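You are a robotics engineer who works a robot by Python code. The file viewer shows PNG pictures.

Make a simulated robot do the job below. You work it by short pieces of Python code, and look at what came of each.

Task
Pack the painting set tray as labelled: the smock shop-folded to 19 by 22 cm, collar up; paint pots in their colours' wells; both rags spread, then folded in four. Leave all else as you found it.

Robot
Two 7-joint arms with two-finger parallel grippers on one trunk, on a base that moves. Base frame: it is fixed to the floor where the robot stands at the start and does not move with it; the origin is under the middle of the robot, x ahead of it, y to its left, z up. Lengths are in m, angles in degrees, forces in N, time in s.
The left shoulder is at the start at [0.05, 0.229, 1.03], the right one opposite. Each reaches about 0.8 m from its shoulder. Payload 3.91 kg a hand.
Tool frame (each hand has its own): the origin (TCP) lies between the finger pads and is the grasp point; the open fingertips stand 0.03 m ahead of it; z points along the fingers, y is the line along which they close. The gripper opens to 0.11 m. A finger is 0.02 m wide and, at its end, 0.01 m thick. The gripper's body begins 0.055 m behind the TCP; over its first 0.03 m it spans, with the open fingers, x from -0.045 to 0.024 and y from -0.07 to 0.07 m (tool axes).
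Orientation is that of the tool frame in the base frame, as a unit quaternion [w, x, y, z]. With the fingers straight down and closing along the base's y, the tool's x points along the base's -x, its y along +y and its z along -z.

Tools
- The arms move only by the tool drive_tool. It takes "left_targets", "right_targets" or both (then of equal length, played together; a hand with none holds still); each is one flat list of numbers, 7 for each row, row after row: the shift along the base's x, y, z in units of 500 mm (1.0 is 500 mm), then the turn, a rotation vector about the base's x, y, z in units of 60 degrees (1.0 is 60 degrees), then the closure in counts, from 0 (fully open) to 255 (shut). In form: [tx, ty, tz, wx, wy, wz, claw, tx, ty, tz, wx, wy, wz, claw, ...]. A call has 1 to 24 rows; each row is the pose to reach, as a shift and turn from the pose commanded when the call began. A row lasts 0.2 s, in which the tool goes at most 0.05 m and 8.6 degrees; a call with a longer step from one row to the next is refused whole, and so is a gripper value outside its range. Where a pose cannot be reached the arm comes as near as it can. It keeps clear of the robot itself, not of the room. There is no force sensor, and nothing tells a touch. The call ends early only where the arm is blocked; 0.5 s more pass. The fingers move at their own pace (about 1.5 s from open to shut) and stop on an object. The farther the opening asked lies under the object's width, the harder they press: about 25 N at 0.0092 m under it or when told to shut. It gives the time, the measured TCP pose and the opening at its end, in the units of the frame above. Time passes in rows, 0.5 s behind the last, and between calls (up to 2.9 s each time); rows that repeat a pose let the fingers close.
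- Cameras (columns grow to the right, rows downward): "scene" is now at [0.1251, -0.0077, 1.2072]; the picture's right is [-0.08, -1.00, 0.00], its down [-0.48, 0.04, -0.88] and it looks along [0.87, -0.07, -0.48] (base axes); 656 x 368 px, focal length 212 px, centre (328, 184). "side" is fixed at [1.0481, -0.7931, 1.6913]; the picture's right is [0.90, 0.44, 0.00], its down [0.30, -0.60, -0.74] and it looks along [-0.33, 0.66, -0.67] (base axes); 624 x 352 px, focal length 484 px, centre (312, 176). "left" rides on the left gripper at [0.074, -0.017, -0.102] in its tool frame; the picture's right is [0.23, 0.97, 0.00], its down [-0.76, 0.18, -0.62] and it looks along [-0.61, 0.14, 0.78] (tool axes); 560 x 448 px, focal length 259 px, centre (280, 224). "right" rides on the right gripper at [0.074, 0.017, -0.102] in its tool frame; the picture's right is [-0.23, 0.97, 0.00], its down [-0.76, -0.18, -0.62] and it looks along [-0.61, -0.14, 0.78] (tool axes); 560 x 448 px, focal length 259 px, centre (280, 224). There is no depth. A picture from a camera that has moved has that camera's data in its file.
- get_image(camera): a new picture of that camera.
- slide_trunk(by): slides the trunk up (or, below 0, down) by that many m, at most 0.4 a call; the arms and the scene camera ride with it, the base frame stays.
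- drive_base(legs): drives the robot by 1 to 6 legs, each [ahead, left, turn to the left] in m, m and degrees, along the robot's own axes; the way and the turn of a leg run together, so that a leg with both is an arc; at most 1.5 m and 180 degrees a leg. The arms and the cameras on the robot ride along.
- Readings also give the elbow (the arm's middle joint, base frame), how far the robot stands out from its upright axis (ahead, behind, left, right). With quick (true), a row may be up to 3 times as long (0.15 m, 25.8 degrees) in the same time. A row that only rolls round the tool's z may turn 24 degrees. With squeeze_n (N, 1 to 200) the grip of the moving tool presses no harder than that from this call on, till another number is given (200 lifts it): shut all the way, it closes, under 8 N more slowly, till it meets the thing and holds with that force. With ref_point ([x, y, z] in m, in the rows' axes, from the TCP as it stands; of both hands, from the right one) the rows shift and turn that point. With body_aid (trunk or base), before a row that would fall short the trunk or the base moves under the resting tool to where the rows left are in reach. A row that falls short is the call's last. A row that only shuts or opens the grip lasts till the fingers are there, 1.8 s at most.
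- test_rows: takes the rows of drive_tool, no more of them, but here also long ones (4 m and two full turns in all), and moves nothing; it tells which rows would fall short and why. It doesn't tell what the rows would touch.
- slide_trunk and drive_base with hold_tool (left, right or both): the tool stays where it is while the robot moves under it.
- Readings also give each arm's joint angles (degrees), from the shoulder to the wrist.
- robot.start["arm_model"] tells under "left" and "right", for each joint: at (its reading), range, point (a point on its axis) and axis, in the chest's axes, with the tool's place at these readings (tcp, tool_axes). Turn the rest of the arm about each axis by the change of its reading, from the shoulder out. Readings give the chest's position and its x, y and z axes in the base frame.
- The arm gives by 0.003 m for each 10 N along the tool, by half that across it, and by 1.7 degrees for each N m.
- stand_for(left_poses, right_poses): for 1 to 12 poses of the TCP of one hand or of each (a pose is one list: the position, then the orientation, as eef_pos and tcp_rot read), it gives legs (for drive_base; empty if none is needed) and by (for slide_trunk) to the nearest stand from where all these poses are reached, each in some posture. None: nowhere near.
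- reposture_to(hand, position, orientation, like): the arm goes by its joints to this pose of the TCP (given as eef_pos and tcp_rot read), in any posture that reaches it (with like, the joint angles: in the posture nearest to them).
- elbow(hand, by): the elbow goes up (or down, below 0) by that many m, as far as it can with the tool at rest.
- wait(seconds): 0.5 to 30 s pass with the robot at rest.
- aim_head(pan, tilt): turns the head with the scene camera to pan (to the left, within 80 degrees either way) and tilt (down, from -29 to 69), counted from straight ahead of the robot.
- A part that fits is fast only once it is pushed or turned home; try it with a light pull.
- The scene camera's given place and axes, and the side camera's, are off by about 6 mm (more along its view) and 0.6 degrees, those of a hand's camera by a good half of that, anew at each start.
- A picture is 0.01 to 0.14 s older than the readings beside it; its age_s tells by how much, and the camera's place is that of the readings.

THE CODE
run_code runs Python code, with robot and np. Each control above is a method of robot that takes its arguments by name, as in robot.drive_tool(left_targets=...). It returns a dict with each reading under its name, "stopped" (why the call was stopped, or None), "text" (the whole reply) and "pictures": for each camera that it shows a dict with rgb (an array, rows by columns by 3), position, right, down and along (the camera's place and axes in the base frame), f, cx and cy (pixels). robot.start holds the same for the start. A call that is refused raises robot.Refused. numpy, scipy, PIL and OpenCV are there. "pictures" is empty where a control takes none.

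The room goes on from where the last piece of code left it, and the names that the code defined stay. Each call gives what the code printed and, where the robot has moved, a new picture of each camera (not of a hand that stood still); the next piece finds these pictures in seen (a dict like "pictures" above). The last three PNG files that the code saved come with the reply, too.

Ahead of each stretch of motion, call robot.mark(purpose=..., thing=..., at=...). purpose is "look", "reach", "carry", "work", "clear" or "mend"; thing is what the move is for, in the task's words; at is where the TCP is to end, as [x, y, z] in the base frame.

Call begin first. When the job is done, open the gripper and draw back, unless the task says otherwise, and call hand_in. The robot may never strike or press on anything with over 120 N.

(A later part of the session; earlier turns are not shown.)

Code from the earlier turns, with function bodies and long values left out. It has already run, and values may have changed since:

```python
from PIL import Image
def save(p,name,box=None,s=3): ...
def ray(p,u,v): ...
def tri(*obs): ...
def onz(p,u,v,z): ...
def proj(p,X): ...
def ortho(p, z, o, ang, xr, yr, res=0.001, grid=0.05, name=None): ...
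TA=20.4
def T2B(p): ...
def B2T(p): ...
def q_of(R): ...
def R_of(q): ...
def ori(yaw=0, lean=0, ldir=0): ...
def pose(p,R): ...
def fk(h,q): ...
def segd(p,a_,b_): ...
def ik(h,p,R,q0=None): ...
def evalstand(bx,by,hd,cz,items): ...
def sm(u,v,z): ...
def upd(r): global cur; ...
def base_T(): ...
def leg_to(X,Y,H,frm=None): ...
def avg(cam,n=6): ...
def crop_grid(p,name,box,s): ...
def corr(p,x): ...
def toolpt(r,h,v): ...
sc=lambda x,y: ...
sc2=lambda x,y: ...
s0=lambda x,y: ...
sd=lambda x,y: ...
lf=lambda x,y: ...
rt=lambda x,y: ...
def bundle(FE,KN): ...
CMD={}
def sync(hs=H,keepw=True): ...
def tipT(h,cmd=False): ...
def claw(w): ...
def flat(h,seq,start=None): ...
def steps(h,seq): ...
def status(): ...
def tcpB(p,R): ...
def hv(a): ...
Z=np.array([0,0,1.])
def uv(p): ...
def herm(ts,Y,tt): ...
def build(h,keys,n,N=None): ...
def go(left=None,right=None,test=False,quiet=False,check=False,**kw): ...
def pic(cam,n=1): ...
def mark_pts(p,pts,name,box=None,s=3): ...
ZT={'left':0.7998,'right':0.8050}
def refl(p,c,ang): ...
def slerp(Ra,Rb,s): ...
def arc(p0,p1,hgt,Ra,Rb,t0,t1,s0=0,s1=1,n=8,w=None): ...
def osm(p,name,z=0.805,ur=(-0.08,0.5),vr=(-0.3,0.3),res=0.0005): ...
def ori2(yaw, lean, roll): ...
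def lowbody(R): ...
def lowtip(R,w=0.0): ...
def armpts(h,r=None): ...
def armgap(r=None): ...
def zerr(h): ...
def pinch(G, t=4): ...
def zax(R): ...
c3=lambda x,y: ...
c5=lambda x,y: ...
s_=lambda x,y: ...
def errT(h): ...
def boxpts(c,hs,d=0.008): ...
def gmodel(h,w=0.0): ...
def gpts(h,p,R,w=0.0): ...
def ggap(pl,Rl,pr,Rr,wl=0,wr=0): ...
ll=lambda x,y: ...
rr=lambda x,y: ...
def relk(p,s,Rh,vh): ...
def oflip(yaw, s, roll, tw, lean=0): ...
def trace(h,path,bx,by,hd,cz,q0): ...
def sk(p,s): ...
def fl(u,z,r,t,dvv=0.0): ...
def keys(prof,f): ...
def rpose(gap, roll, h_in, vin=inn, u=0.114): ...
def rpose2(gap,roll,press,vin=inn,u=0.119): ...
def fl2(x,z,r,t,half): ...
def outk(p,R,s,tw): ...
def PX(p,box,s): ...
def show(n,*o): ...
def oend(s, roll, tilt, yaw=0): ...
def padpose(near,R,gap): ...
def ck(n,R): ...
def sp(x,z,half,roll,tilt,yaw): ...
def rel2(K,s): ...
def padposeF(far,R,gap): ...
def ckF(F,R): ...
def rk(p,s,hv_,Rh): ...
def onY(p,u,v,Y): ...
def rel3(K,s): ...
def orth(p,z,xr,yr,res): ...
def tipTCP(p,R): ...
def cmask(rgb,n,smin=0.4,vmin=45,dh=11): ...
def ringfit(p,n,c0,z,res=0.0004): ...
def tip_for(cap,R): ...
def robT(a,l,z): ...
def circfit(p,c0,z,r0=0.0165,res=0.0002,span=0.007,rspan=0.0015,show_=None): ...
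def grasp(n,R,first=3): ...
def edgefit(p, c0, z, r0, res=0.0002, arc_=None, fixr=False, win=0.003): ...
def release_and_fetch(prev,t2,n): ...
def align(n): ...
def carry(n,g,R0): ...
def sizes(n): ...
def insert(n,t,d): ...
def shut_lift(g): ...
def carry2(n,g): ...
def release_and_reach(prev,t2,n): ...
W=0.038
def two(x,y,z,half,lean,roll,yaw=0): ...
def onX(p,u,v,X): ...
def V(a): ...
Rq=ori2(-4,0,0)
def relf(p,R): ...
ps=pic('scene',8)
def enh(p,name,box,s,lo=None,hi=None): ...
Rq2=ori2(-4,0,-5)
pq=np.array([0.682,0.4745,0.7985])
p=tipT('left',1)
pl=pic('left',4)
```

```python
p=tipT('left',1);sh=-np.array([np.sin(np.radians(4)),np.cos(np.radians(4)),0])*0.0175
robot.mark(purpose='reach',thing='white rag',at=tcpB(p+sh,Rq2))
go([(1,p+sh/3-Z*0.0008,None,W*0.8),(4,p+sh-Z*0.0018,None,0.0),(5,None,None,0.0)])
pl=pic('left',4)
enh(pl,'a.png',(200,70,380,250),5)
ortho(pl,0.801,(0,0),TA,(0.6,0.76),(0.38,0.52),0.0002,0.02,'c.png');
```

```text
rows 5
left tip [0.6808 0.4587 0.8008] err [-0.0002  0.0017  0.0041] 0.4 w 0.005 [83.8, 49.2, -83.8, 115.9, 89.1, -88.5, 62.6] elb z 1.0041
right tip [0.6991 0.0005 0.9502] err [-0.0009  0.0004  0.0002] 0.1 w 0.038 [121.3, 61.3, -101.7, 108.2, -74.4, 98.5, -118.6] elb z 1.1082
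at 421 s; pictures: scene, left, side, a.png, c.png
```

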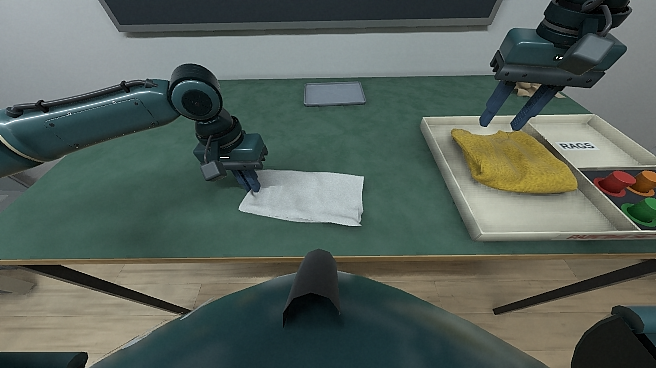

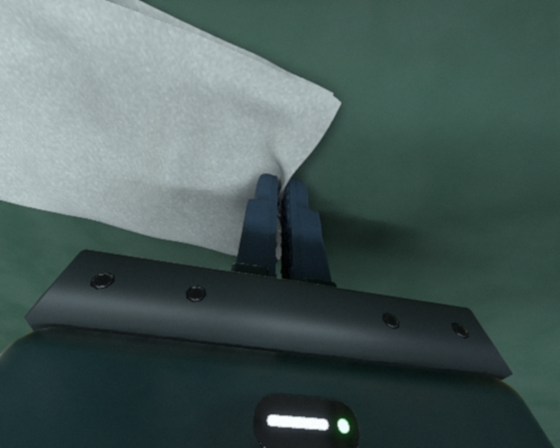

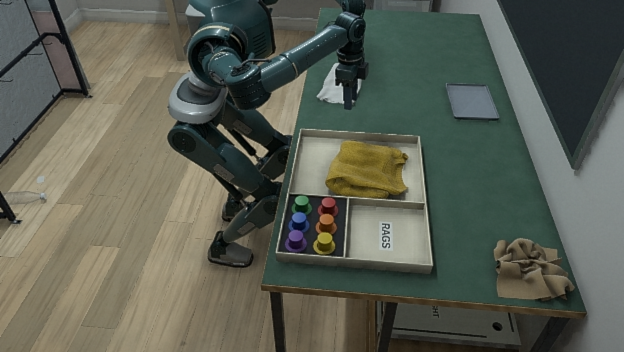

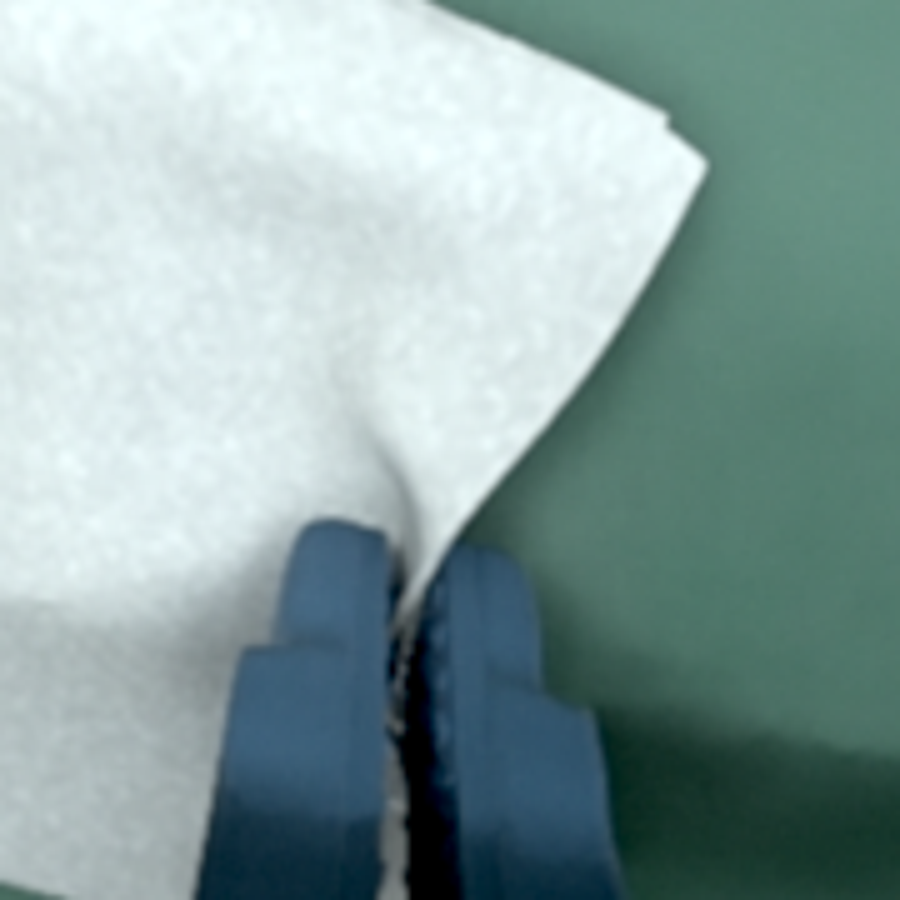

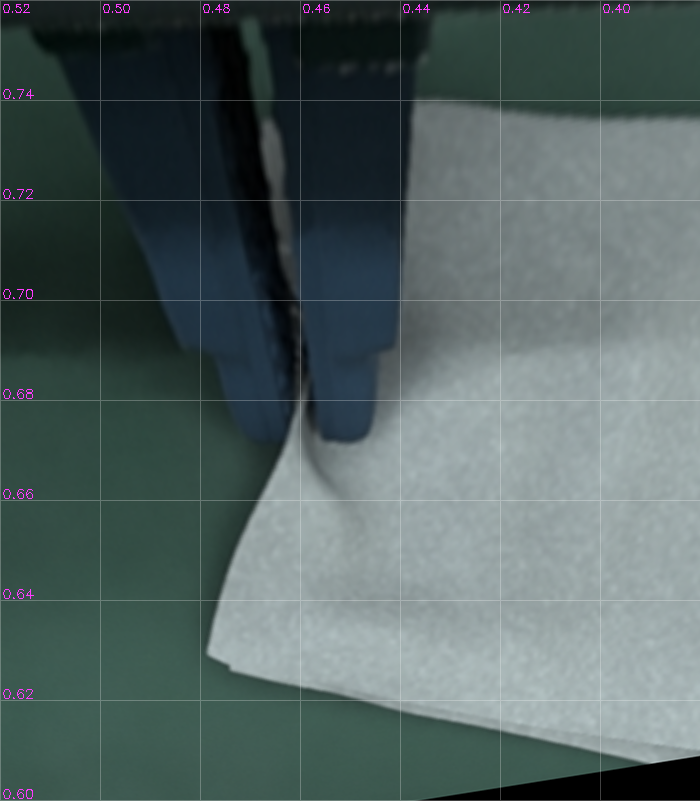

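```python
p0=tipT('left');p0[2]=0.801
p1=np.array([0.655,0.243,0.813]);Re=ori2(-8.5,0,18)
robot.mark(purpose='work',thing='white rag',at=tcpB(p1,Re))
go(arc(p0,p1,0.088,Rq2,Re,0,10,0,0.8,n=8,w=0.0),check=True)
pl=pic('left',3);ps=pic('scene',4)
save(pl,'a.png',None,2);enh(ps,'b.png',(260,110,420,240),6)
save(pic('right',2),'c.png',None,2)
```

```text
rows 10
left tip [0.6564 0.2636 0.864 ] err [-0.0011  0.0002  0.0004] 0.3 w 0.0035 [102.7, 2.1, -93.6, 93.0, 100.6, -99.3, 82.4] elb z 1.093
right tip [0.6994 0.0002 0.95  ] err [-0.0006  0.0002 -0.    ] 0.1 w 0.038 [121.3, 61.3, -101.7, 108.2, -74.4, 98.5, -118.6] elb z 1.1088
at 424 s; pictures: scene, left, side, a.png, b.png, c.png
```

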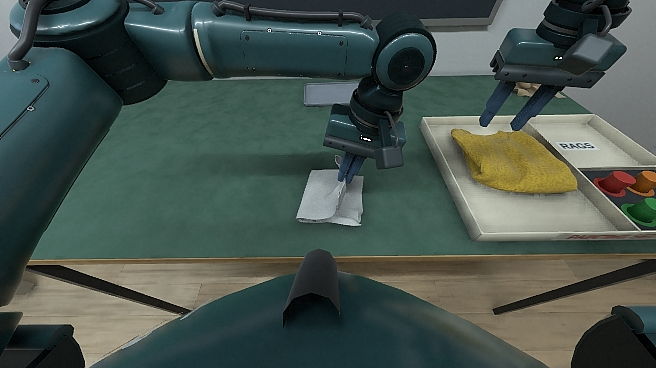

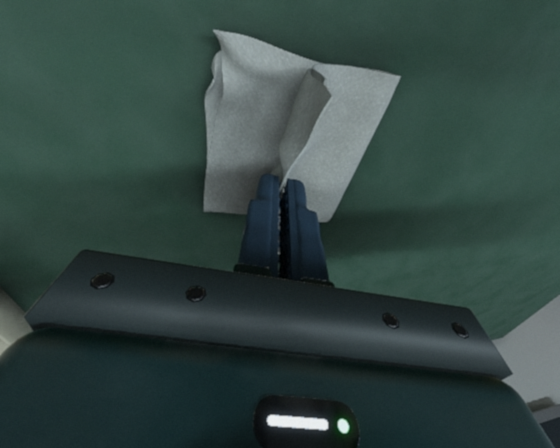

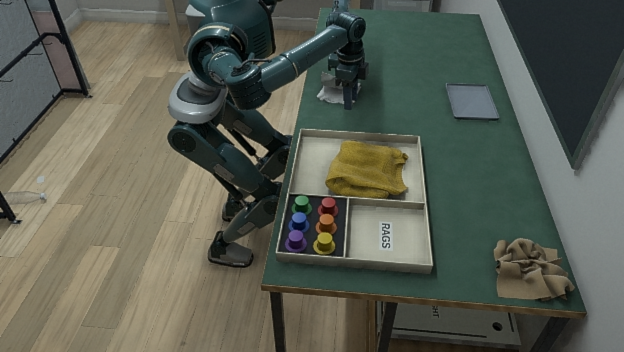

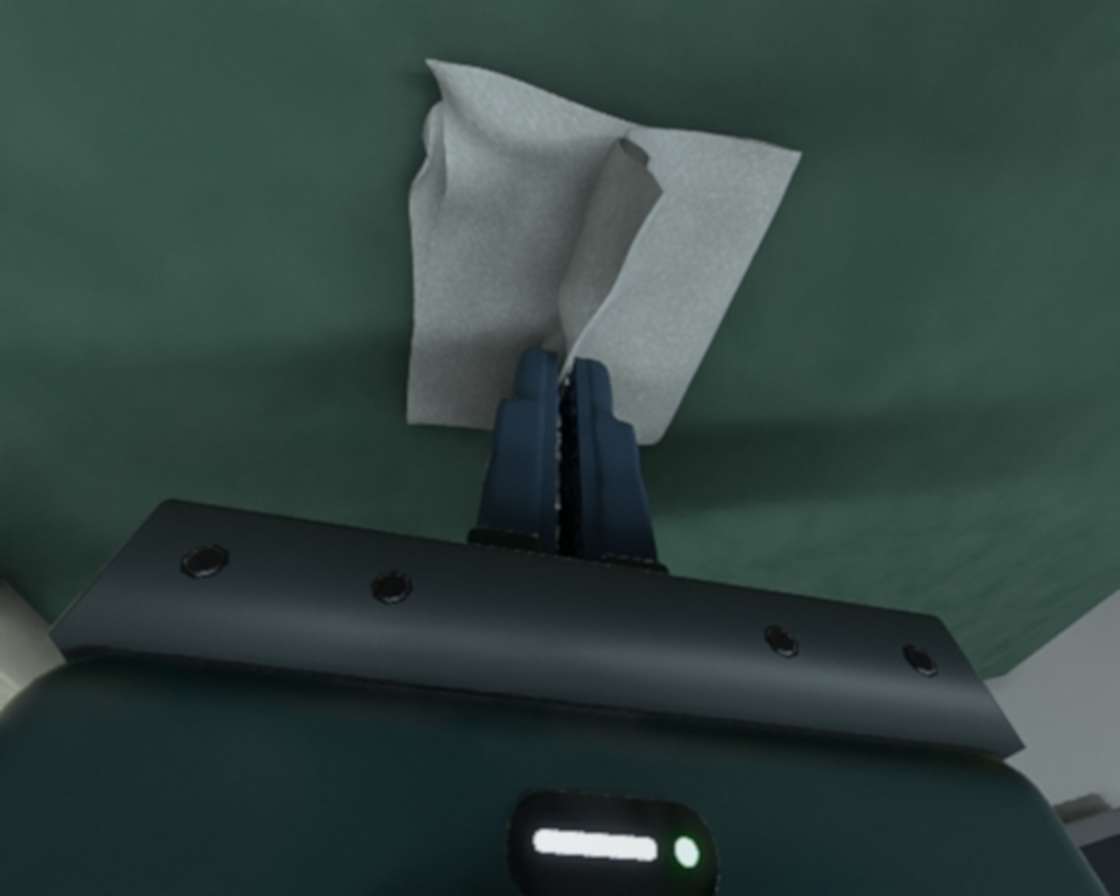

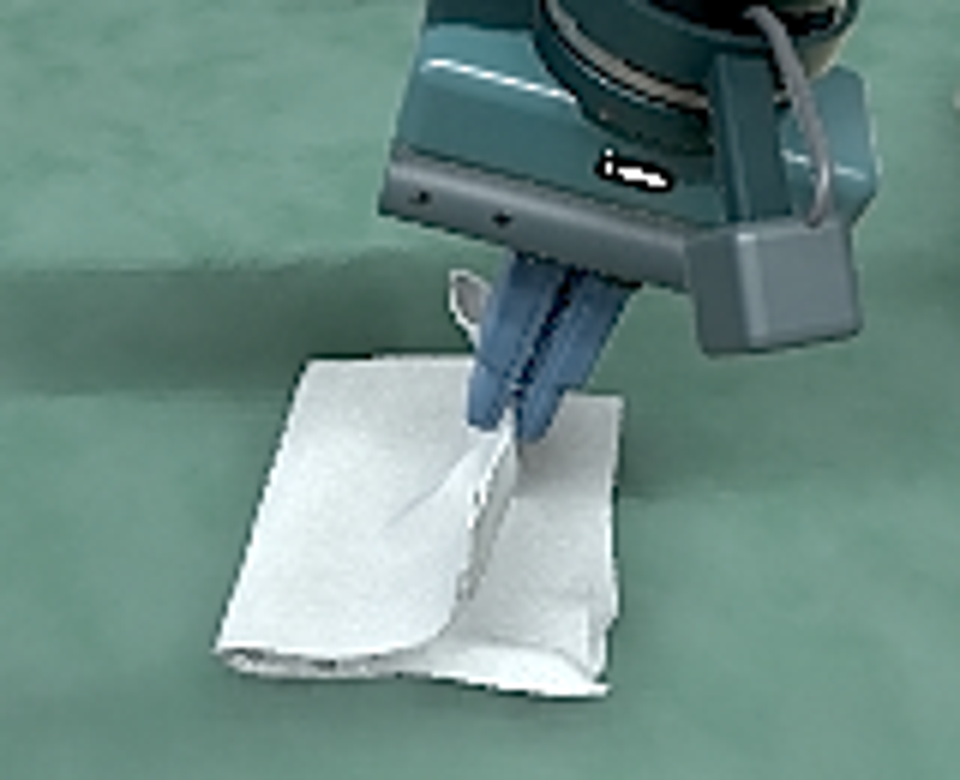

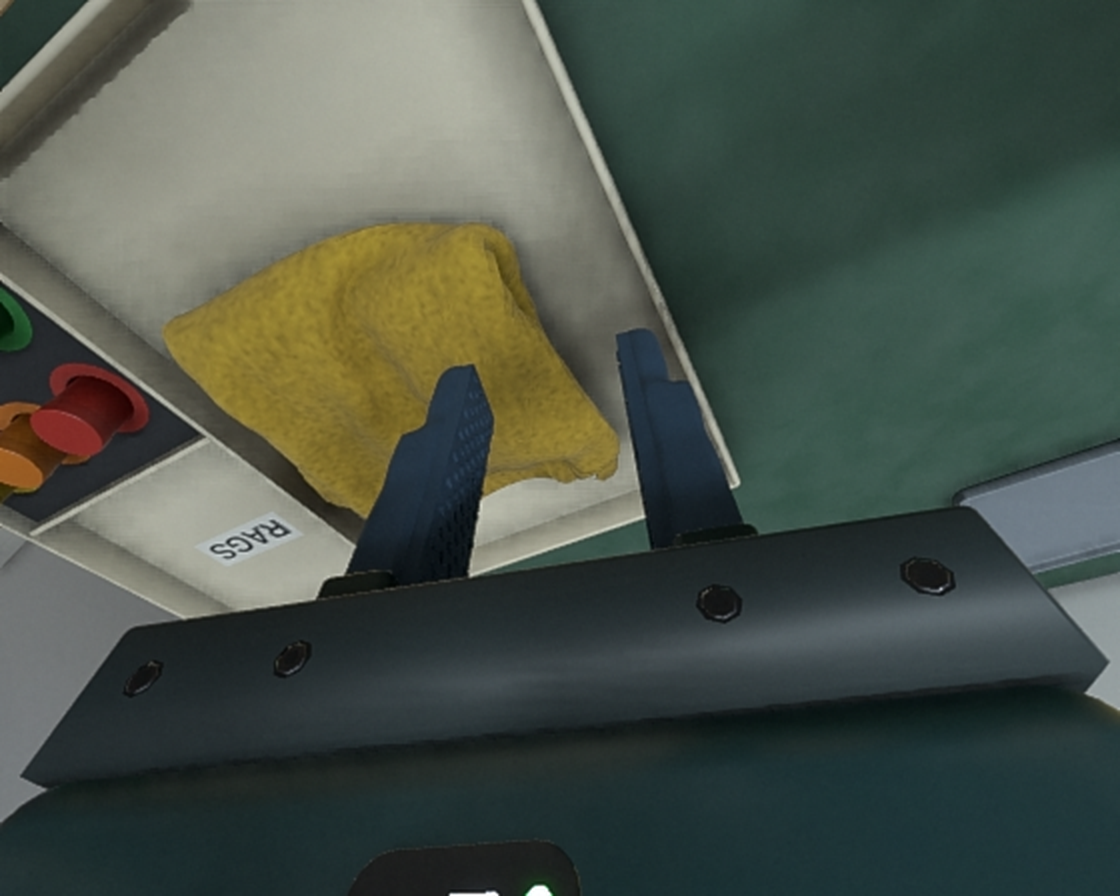

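```python
for n,(u,v) in dict(creaseN=(400,76),creaseF=(329,221),RN=(214,30),RF=(204,211)).items():
    print(n,np.round(B2T(onz(pl,u,v,0.805 if 'c' in n else 0.802)),4))
ortho(pl,0.803,(0,0),TA,(0.56,0.76),(0.18,0.40),0.00025,0.02,'c.png');
```

```text
creaseN [0.6047 0.3584 0.805 ]
creaseF [0.7352 0.3359 0.805 ]
RN [0.5894 0.2332 0.802 ]
RF [0.7161 0.2168 0.802 ]
at 424 s; pictures: c.png
```

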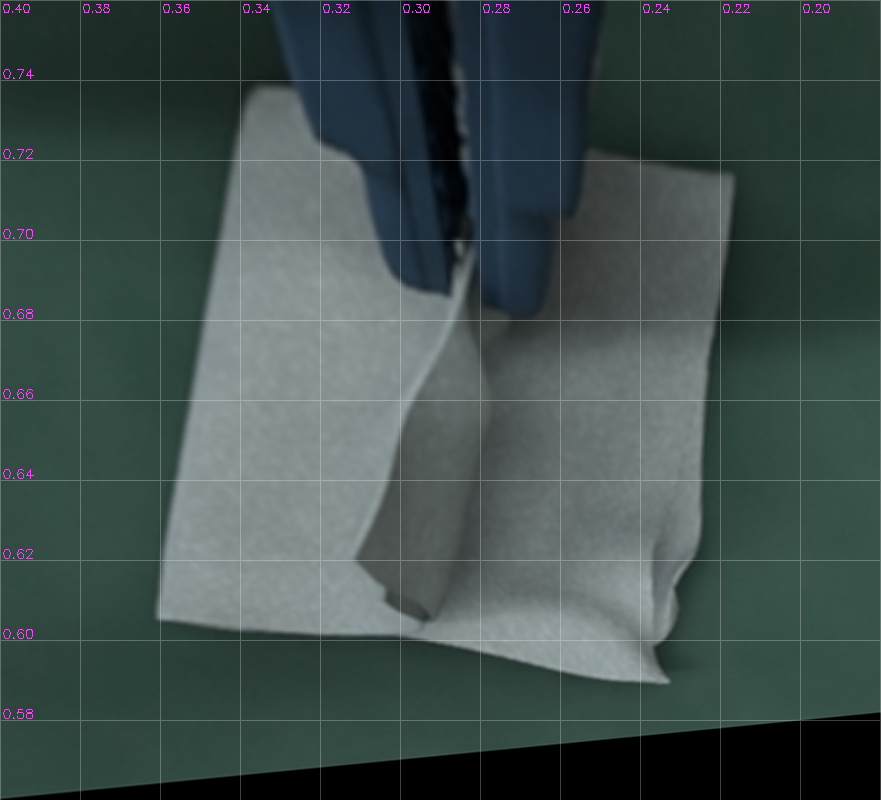

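```python
Re=ori2(-8.5,0,28);p1=np.array([0.654,0.240,0.815])
for rl in(18,24,28,32): print(rl,ggap(p1-np.array([0,.026,0]),ori2(-8.5,0,rl-10),tipT('right'),CMD['right'][1],0.03,0.038),ggap(p1,ori2(-8.5,0,rl),tipT('right'),CMD['right'][1],0,0.038),lowtip(ori2(-8.5,0,rl),0.004))
pm=np.array([0.6545,0.247,0.838])
robot.mark(purpose='work',thing='white rag',at=tcpB(p1,Re))
go([(2,pm,ori2(-8.3,0,23),0.0),(4,p1,Re,0.0)],check=True)
pl=pic('left',3);ps=pic('scene',4)
enh(ps,'b.png',(260,110,420,240),6)
ortho(pl,0.806,(0,0),TA,(0.56,0.76),(0.18,0.40),0.00025,0.02,'c.png');
```

```text
18 0.07092065133133515 0.058348118799991425 -0.0030901699437494747
24 0.048424399983407945 0.04014415804010338 -0.004067366430758003
28 0.03647965981651736 0.03018148895795515 -0.0046947156278589084
32 0.025147428135918148 0.02274895739979457 -0.00529919264233205
rows 4
left tip [0.6533 0.2398 0.8159] err [-0.0007 -0.0003  0.0009] 0.2 w 0.0032 [102.6, -14.2, -105.4, 79.3, 101.7, -102.4, 81.2] elb z 1.0839
right tip [0.6995 0.0003 0.9501] err [-0.0005  0.0003  0.0001] 0.1 w 0.038 [121.4, 61.3, -101.7, 108.1, -74.3, 98.6, -118.7] elb z 1.1081
at 425 s; pictures: scene, left, side, b.png, c.png
```

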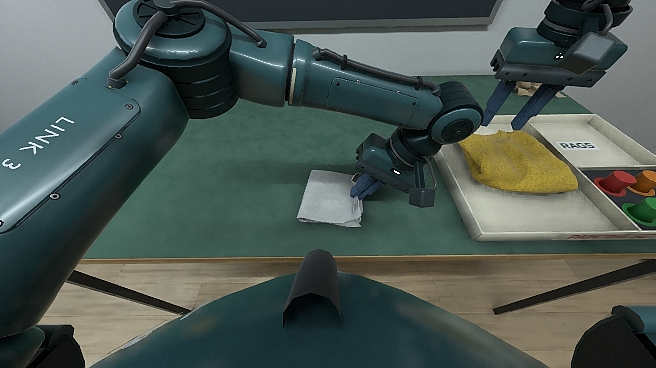

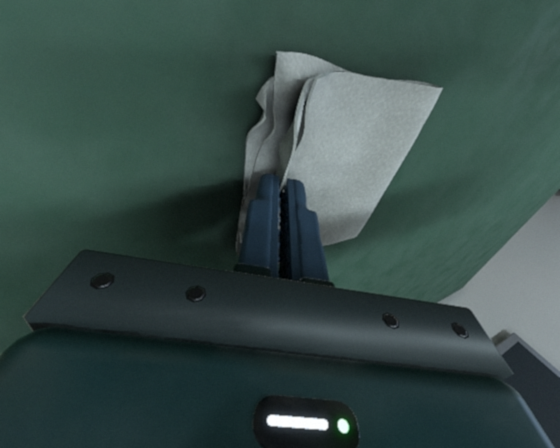

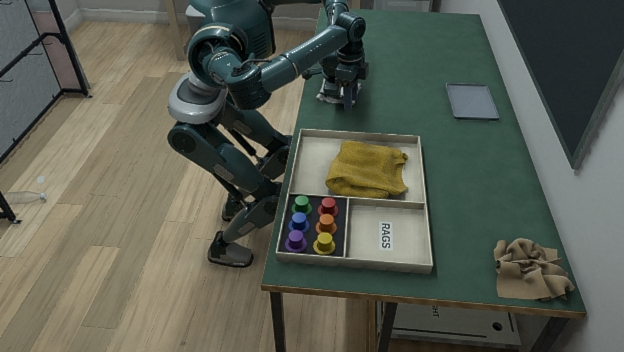

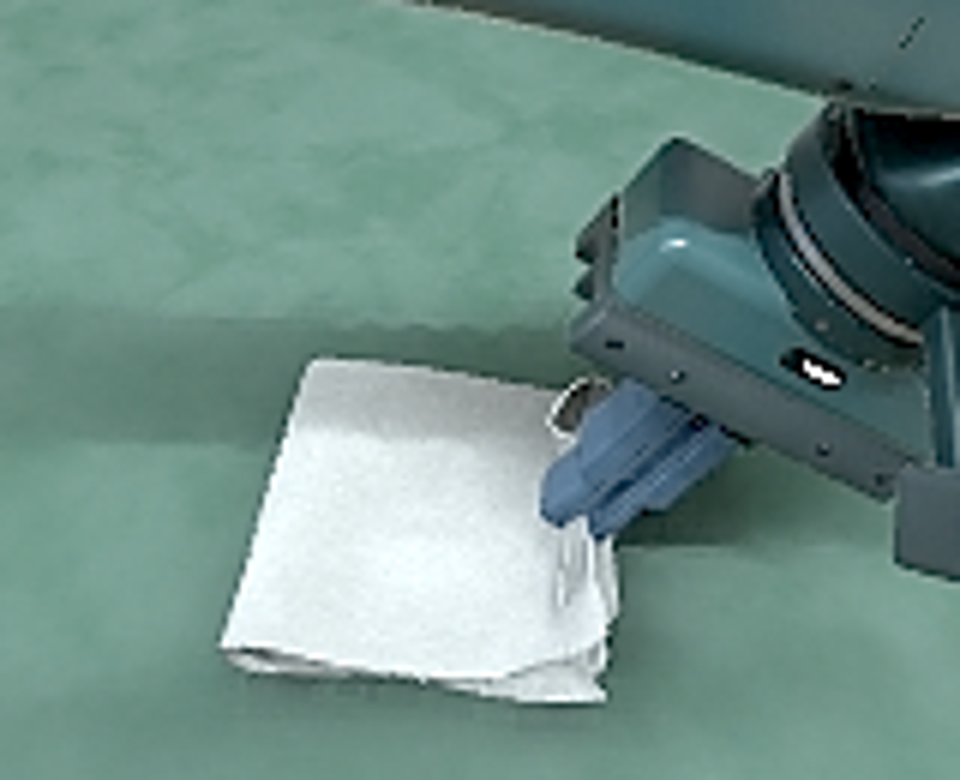

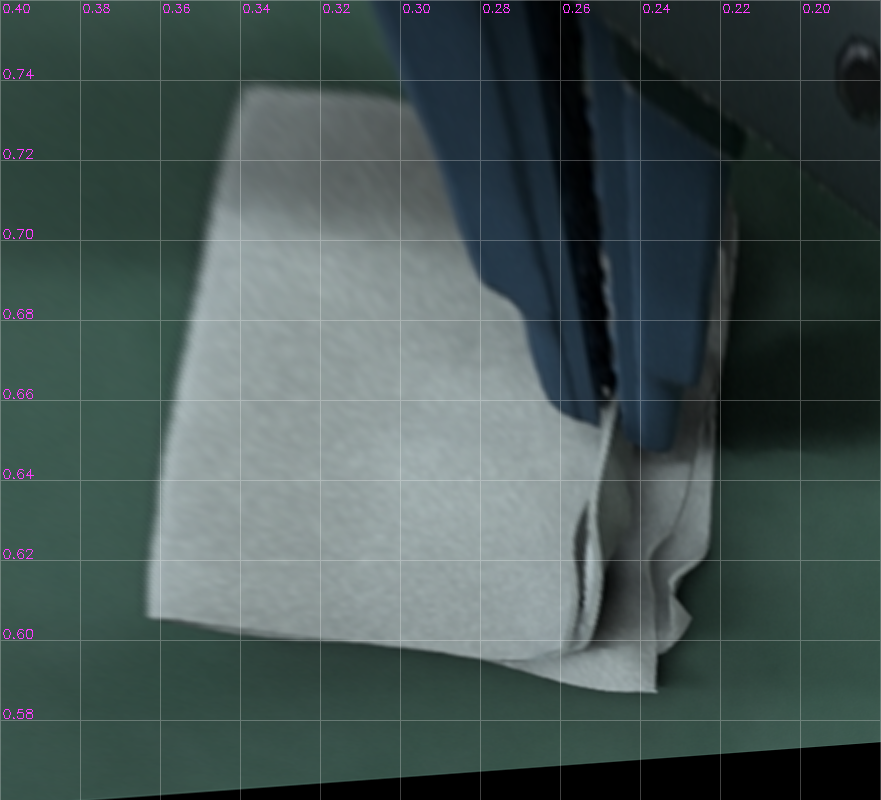

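```python
d2=np.array([np.sin(np.radians(8.5)),np.cos(np.radians(8.5)),0])
def rel2(p,yaw,d):
    return [(1,p-d*0.002,ori2(yaw,0,25),0.003),(3,p-d*0.014-Z*0.001,ori2(yaw,0,16),0.022),(5,p-d*0.031-Z*0.001,ori2(yaw,0,6),0.026)]
ph=np.array([0.669,0.335,0.875]);Rc=ori2(-9.5,0,-6)
robot.mark(purpose='clear',thing='white rag',at=tcpB(ph,Rc))
go(rel2(p1,-8.5,d2)+[(7,p1-d2*0.030+Z*0.035,ori2(-9,0,2),0.03),(11,ph,Rc,0.042)],check=True)
pl=pic('left',3);ps=pic('scene',4)
enh(ps,'b.png',(260,110,420,240),6)
ortho(pl,0.806,(0,0),TA,(0.56,0.76),(0.18,0.40),0.00025,0.02,'c.png');
```

```text
rows 11
left tip [0.6682 0.3348 0.875 ] err [-0.0009 -0.0002 -0.    ] 0.2 w 0.042 [101.5, 28.2, -90.4, 108.8, 103.1, -85.7, 71.2] elb z 1.082
right tip [ 0.6993 -0.0001  0.9499] err [-0.0007 -0.0002 -0.0001] 0.2 w 0.038 [121.3, 61.3, -101.7, 108.1, -74.4, 98.6, -118.7] elb z 1.1081
at 428 s; pictures: scene, left, side, b.png, c.png
```

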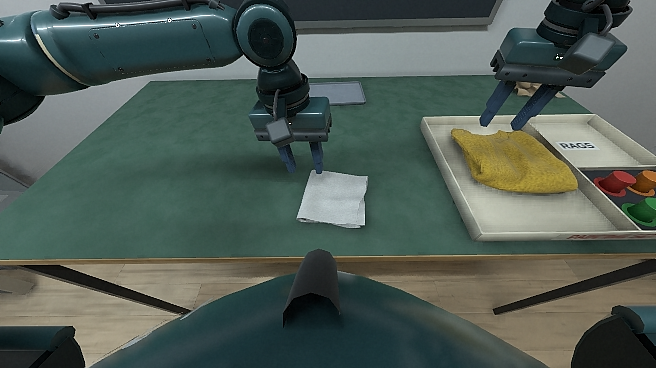

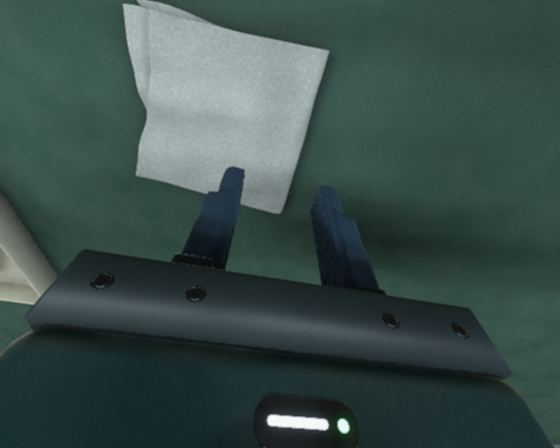

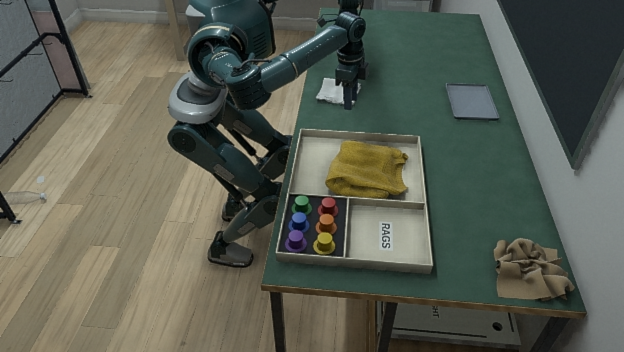

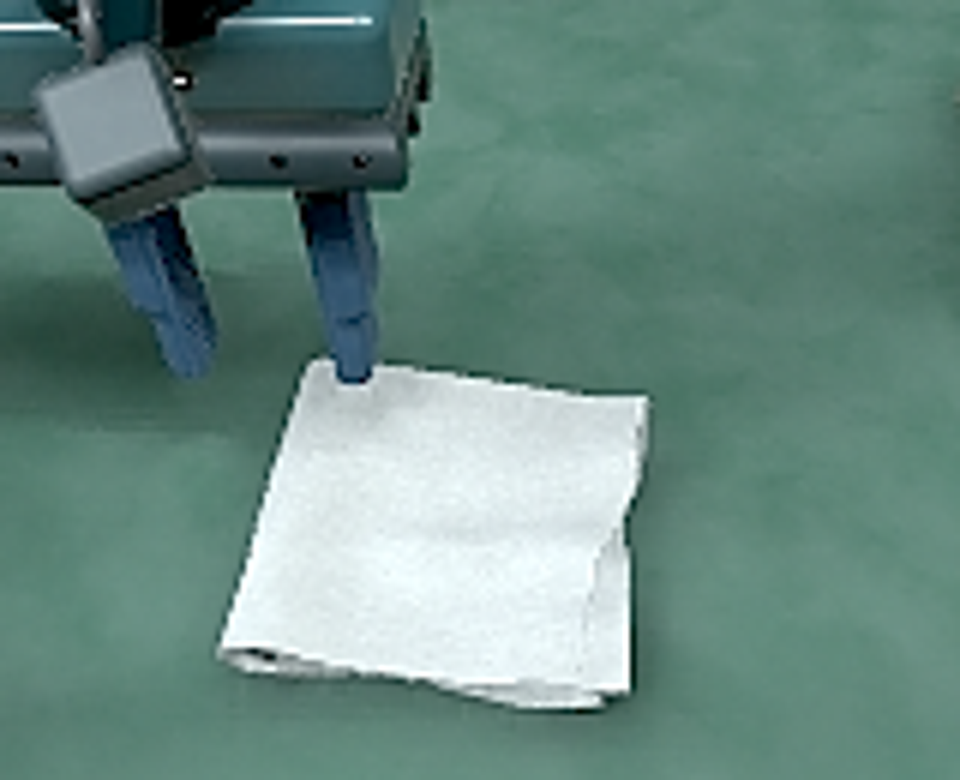

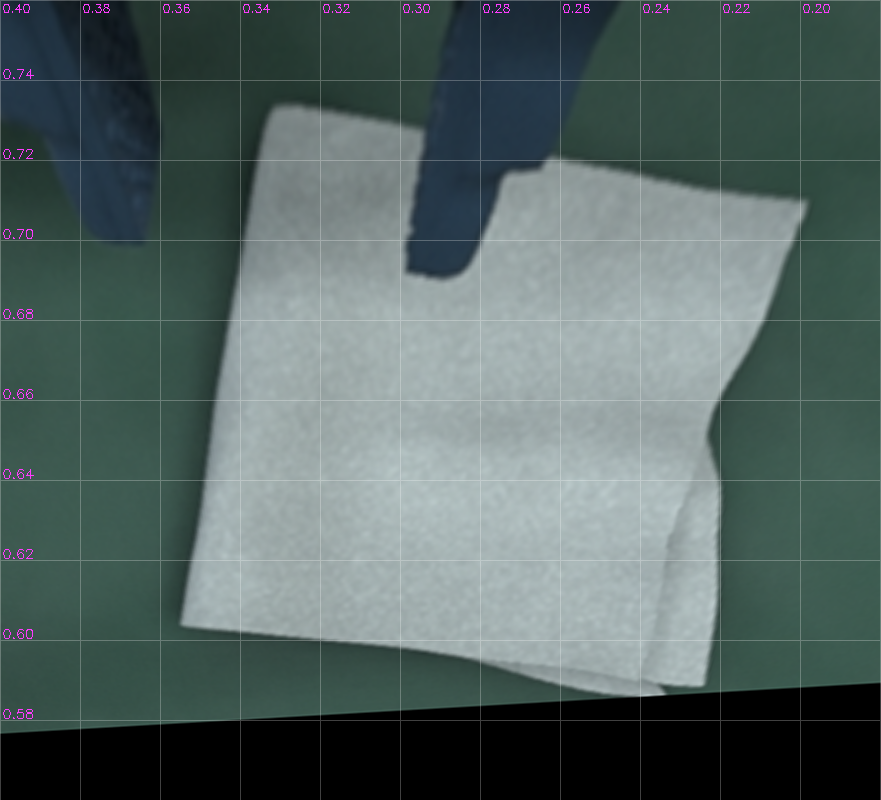

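```python
Rc=ori2(-9.5,0,-8);d3=np.array([np.sin(np.radians(9.5)),np.cos(np.radians(9.5)),0])
pc=np.array([0.6685,0.341,0.8015])
robot.mark(purpose='reach',thing='white rag',at=tcpB(pc,Rc))
go([(3,pc+Z*0.012,Rc,0.042),(5,pc,Rc,0.042)])
print(zerr('left'))
sh=-d3*0.016
go([(1,pc+sh/3-Z*0.0007,None,0.034),(4,pc+sh-Z*0.002,None,0.0),(5,None,None,0.0)])
pl=pic('left',3)
enh(pl,'a.png',(160,20,400,260),4)
```

```text
rows 5
left tip [0.6671 0.3413 0.8026] err [-0.0013  0.0002  0.0011] 0.3 w 0.042 [93.4, 30.5, -94.8, 111.2, 94.4, -78.7, 70.7] elb z 1.04
right tip [0.6992 0.0003 0.9502] err [-0.0008  0.0002  0.0002] 0.2 w 0.038 [121.3, 61.3, -101.7, 108.1, -74.4, 98.6, -118.6] elb z 1.1081
0.0010919579377530741
rows 5
left tip [0.6656 0.3257 0.8008] err [-0.0003  0.0004  0.0013] 0.2 w 0.0092 [94.1, 27.8, -95.7, 110.2, 94.5, -77.6, 72.6] elb z 1.0438
right tip [0.6992 0.0003 0.9501] err [-0.0008  0.0002  0.0001] 0.2 w 0.038 [121.4, 61.3, -101.7, 108.1, -74.4, 98.6, -118.6] elb z 1.1081
at 430 s; pictures: scene, left, side, a.png
```

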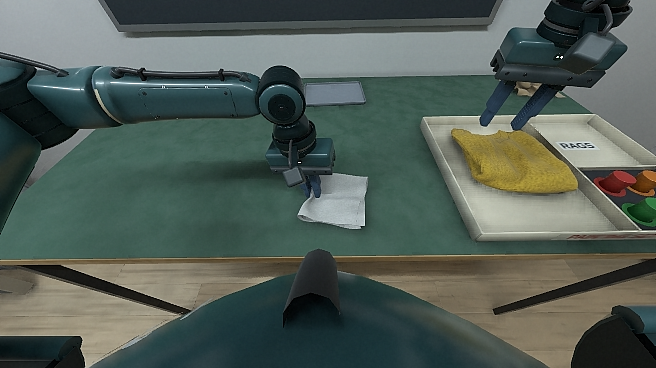

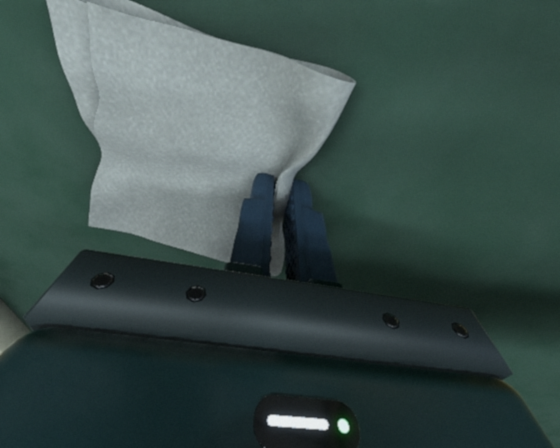

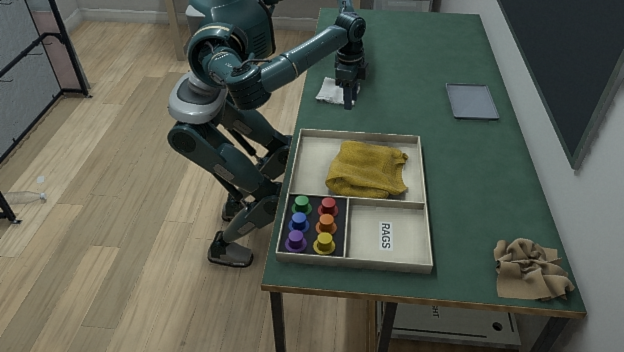

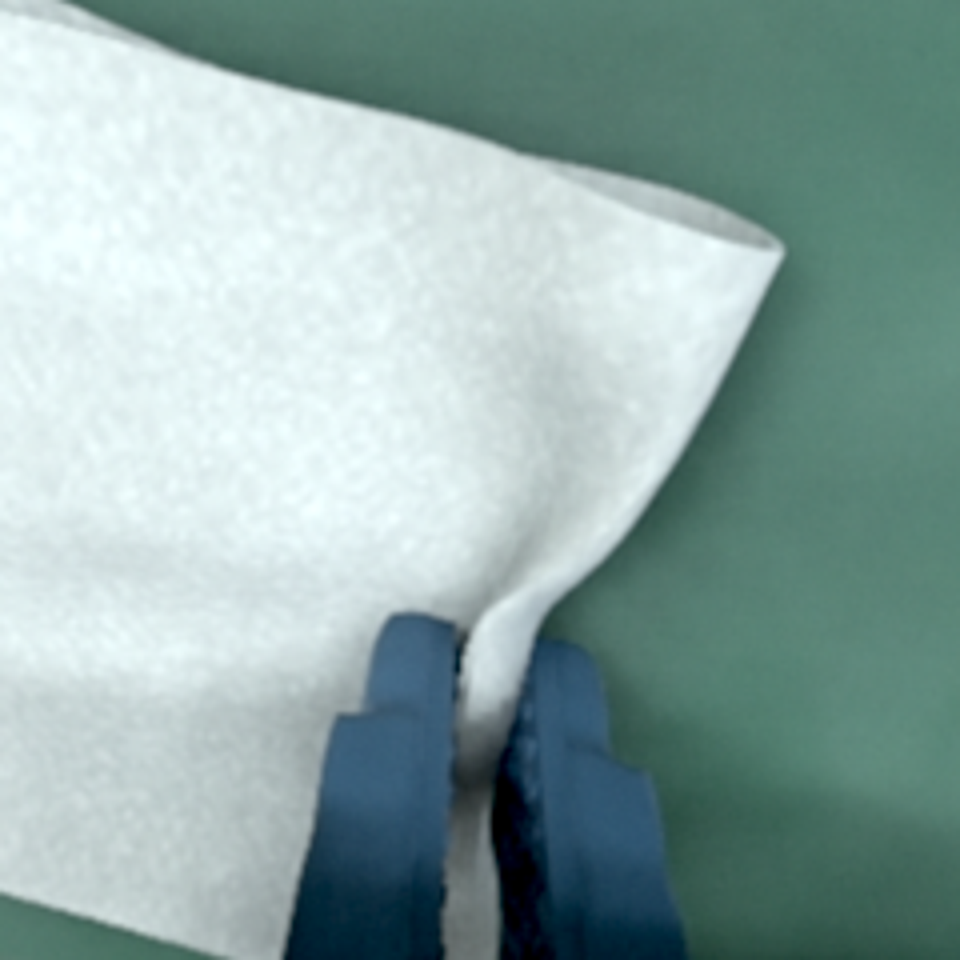

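```python
bx,by,bh=base_T();print(bx,by,bh)
off=np.array([bx-0.345,by+0.19,0])
pL=np.array([0.805,-0.345,1.0])+off;RL=ori2(0,4,-4)
pR=np.array([0.97,-0.56,0.99])+off;RR=ori2(-10,22,0)
p=tipT('left',1)
KL=[(3,p+np.array([0.003,-0.02,0.05]),None,0.0),(6,p+np.array([0.025,-0.085,0.14]),None,0.0),(10,pL,RL,0.0)]
KR=[(8,pR,RR,0.038)]
lay=[(13,np.array([0.805,-0.36,0.925])+off,RL,0.0),(16,np.array([0.805,-0.315,0.86])+off,ori2(0,4,-12),0.0),(19,np.array([0.805,-0.285,0.815])+off,ori2(0,4,-15),0.0)]
go(KL+lay,KR,test=True)
print(ggap(np.array([0.805,-0.39,0.93])+off,RL,pR,RR,0,0.038))
```

```text
0.27725199520567895 0.2907958410198986 0.0
rows 19 every row is in reach
0.052912476775112634
at 430 s; pictures: scene, side
```

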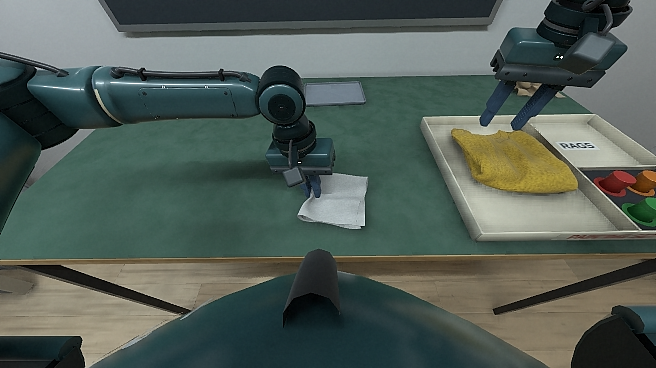

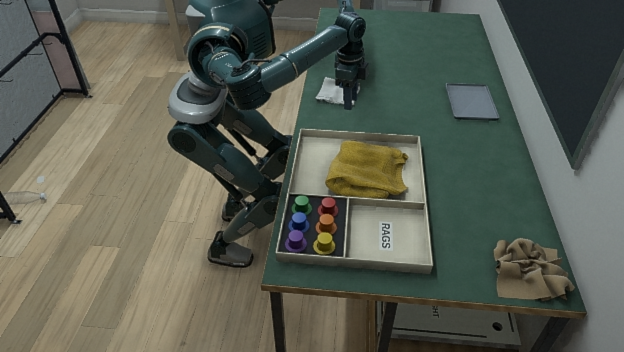

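```python
robot.mark(purpose='carry',thing='white rag',at=tcpB(pL,RL))
go(KL,KR)
ps=pic('scene',4);enh(ps,'b.png',(340,30,540,200),5)
```

```text
rows 10
left tip [0.7368 0.1364 1.0002] err [-0.0005  0.0006  0.0001] 0.1 w 0.009 [113.6, -17.0, -85.0, 47.3, 106.1, -98.1, 67.3] elb z 1.143
right tip [ 0.9022 -0.0793  0.9897] err [ 0.     -0.0002 -0.0003] 0.3 w 0.038 [114.8, 45.0, -101.0, 64.1, -87.6, 84.3, -152.0] elb z 1.1192
at 433 s; pictures: scene, right, left, side, b.png
```

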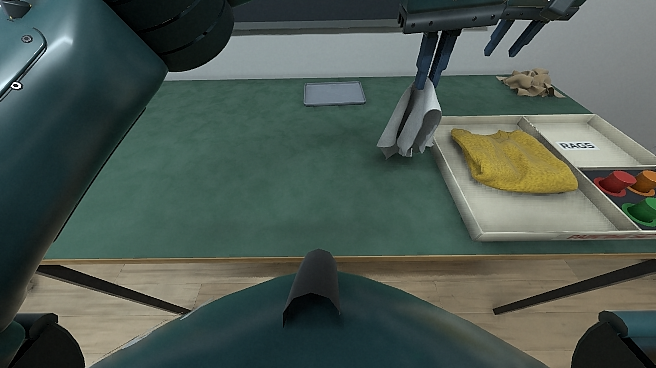

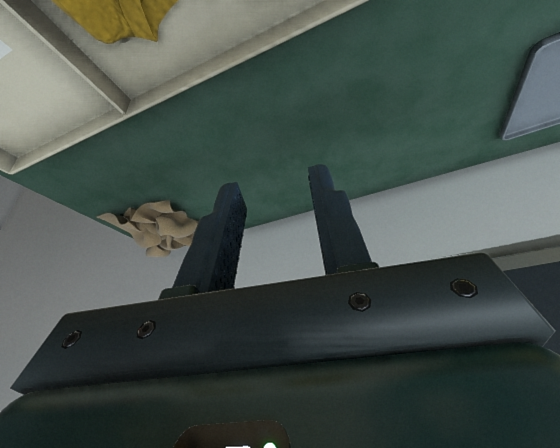

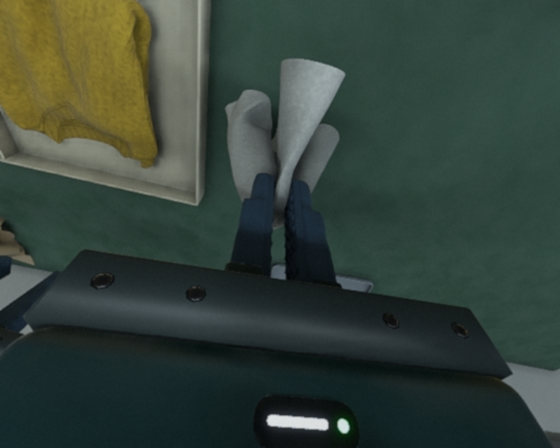

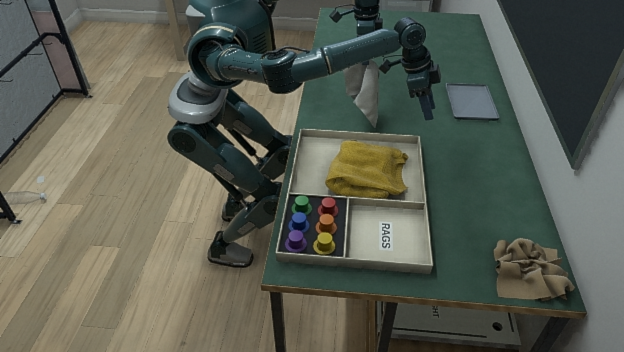

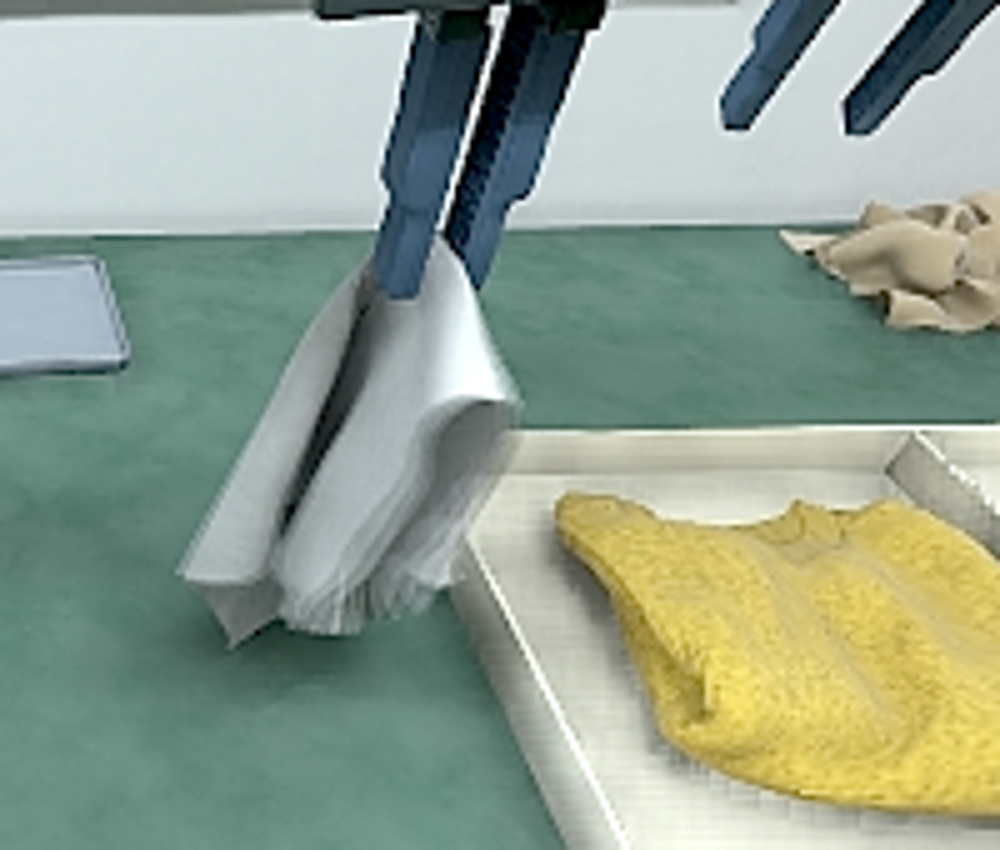

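```python
ps=pic('scene',4);enh(ps,'b.png',(360,60,470,175),8)
pl=pic('left',3);enh(pl,'a.png',(190,40,380,250),5)
pd=pic('side',6);enh(pd,'c.png',(320,40,410,140),9)
```

```text
at 434 s; pictures: b.png, a.png, c.png
```

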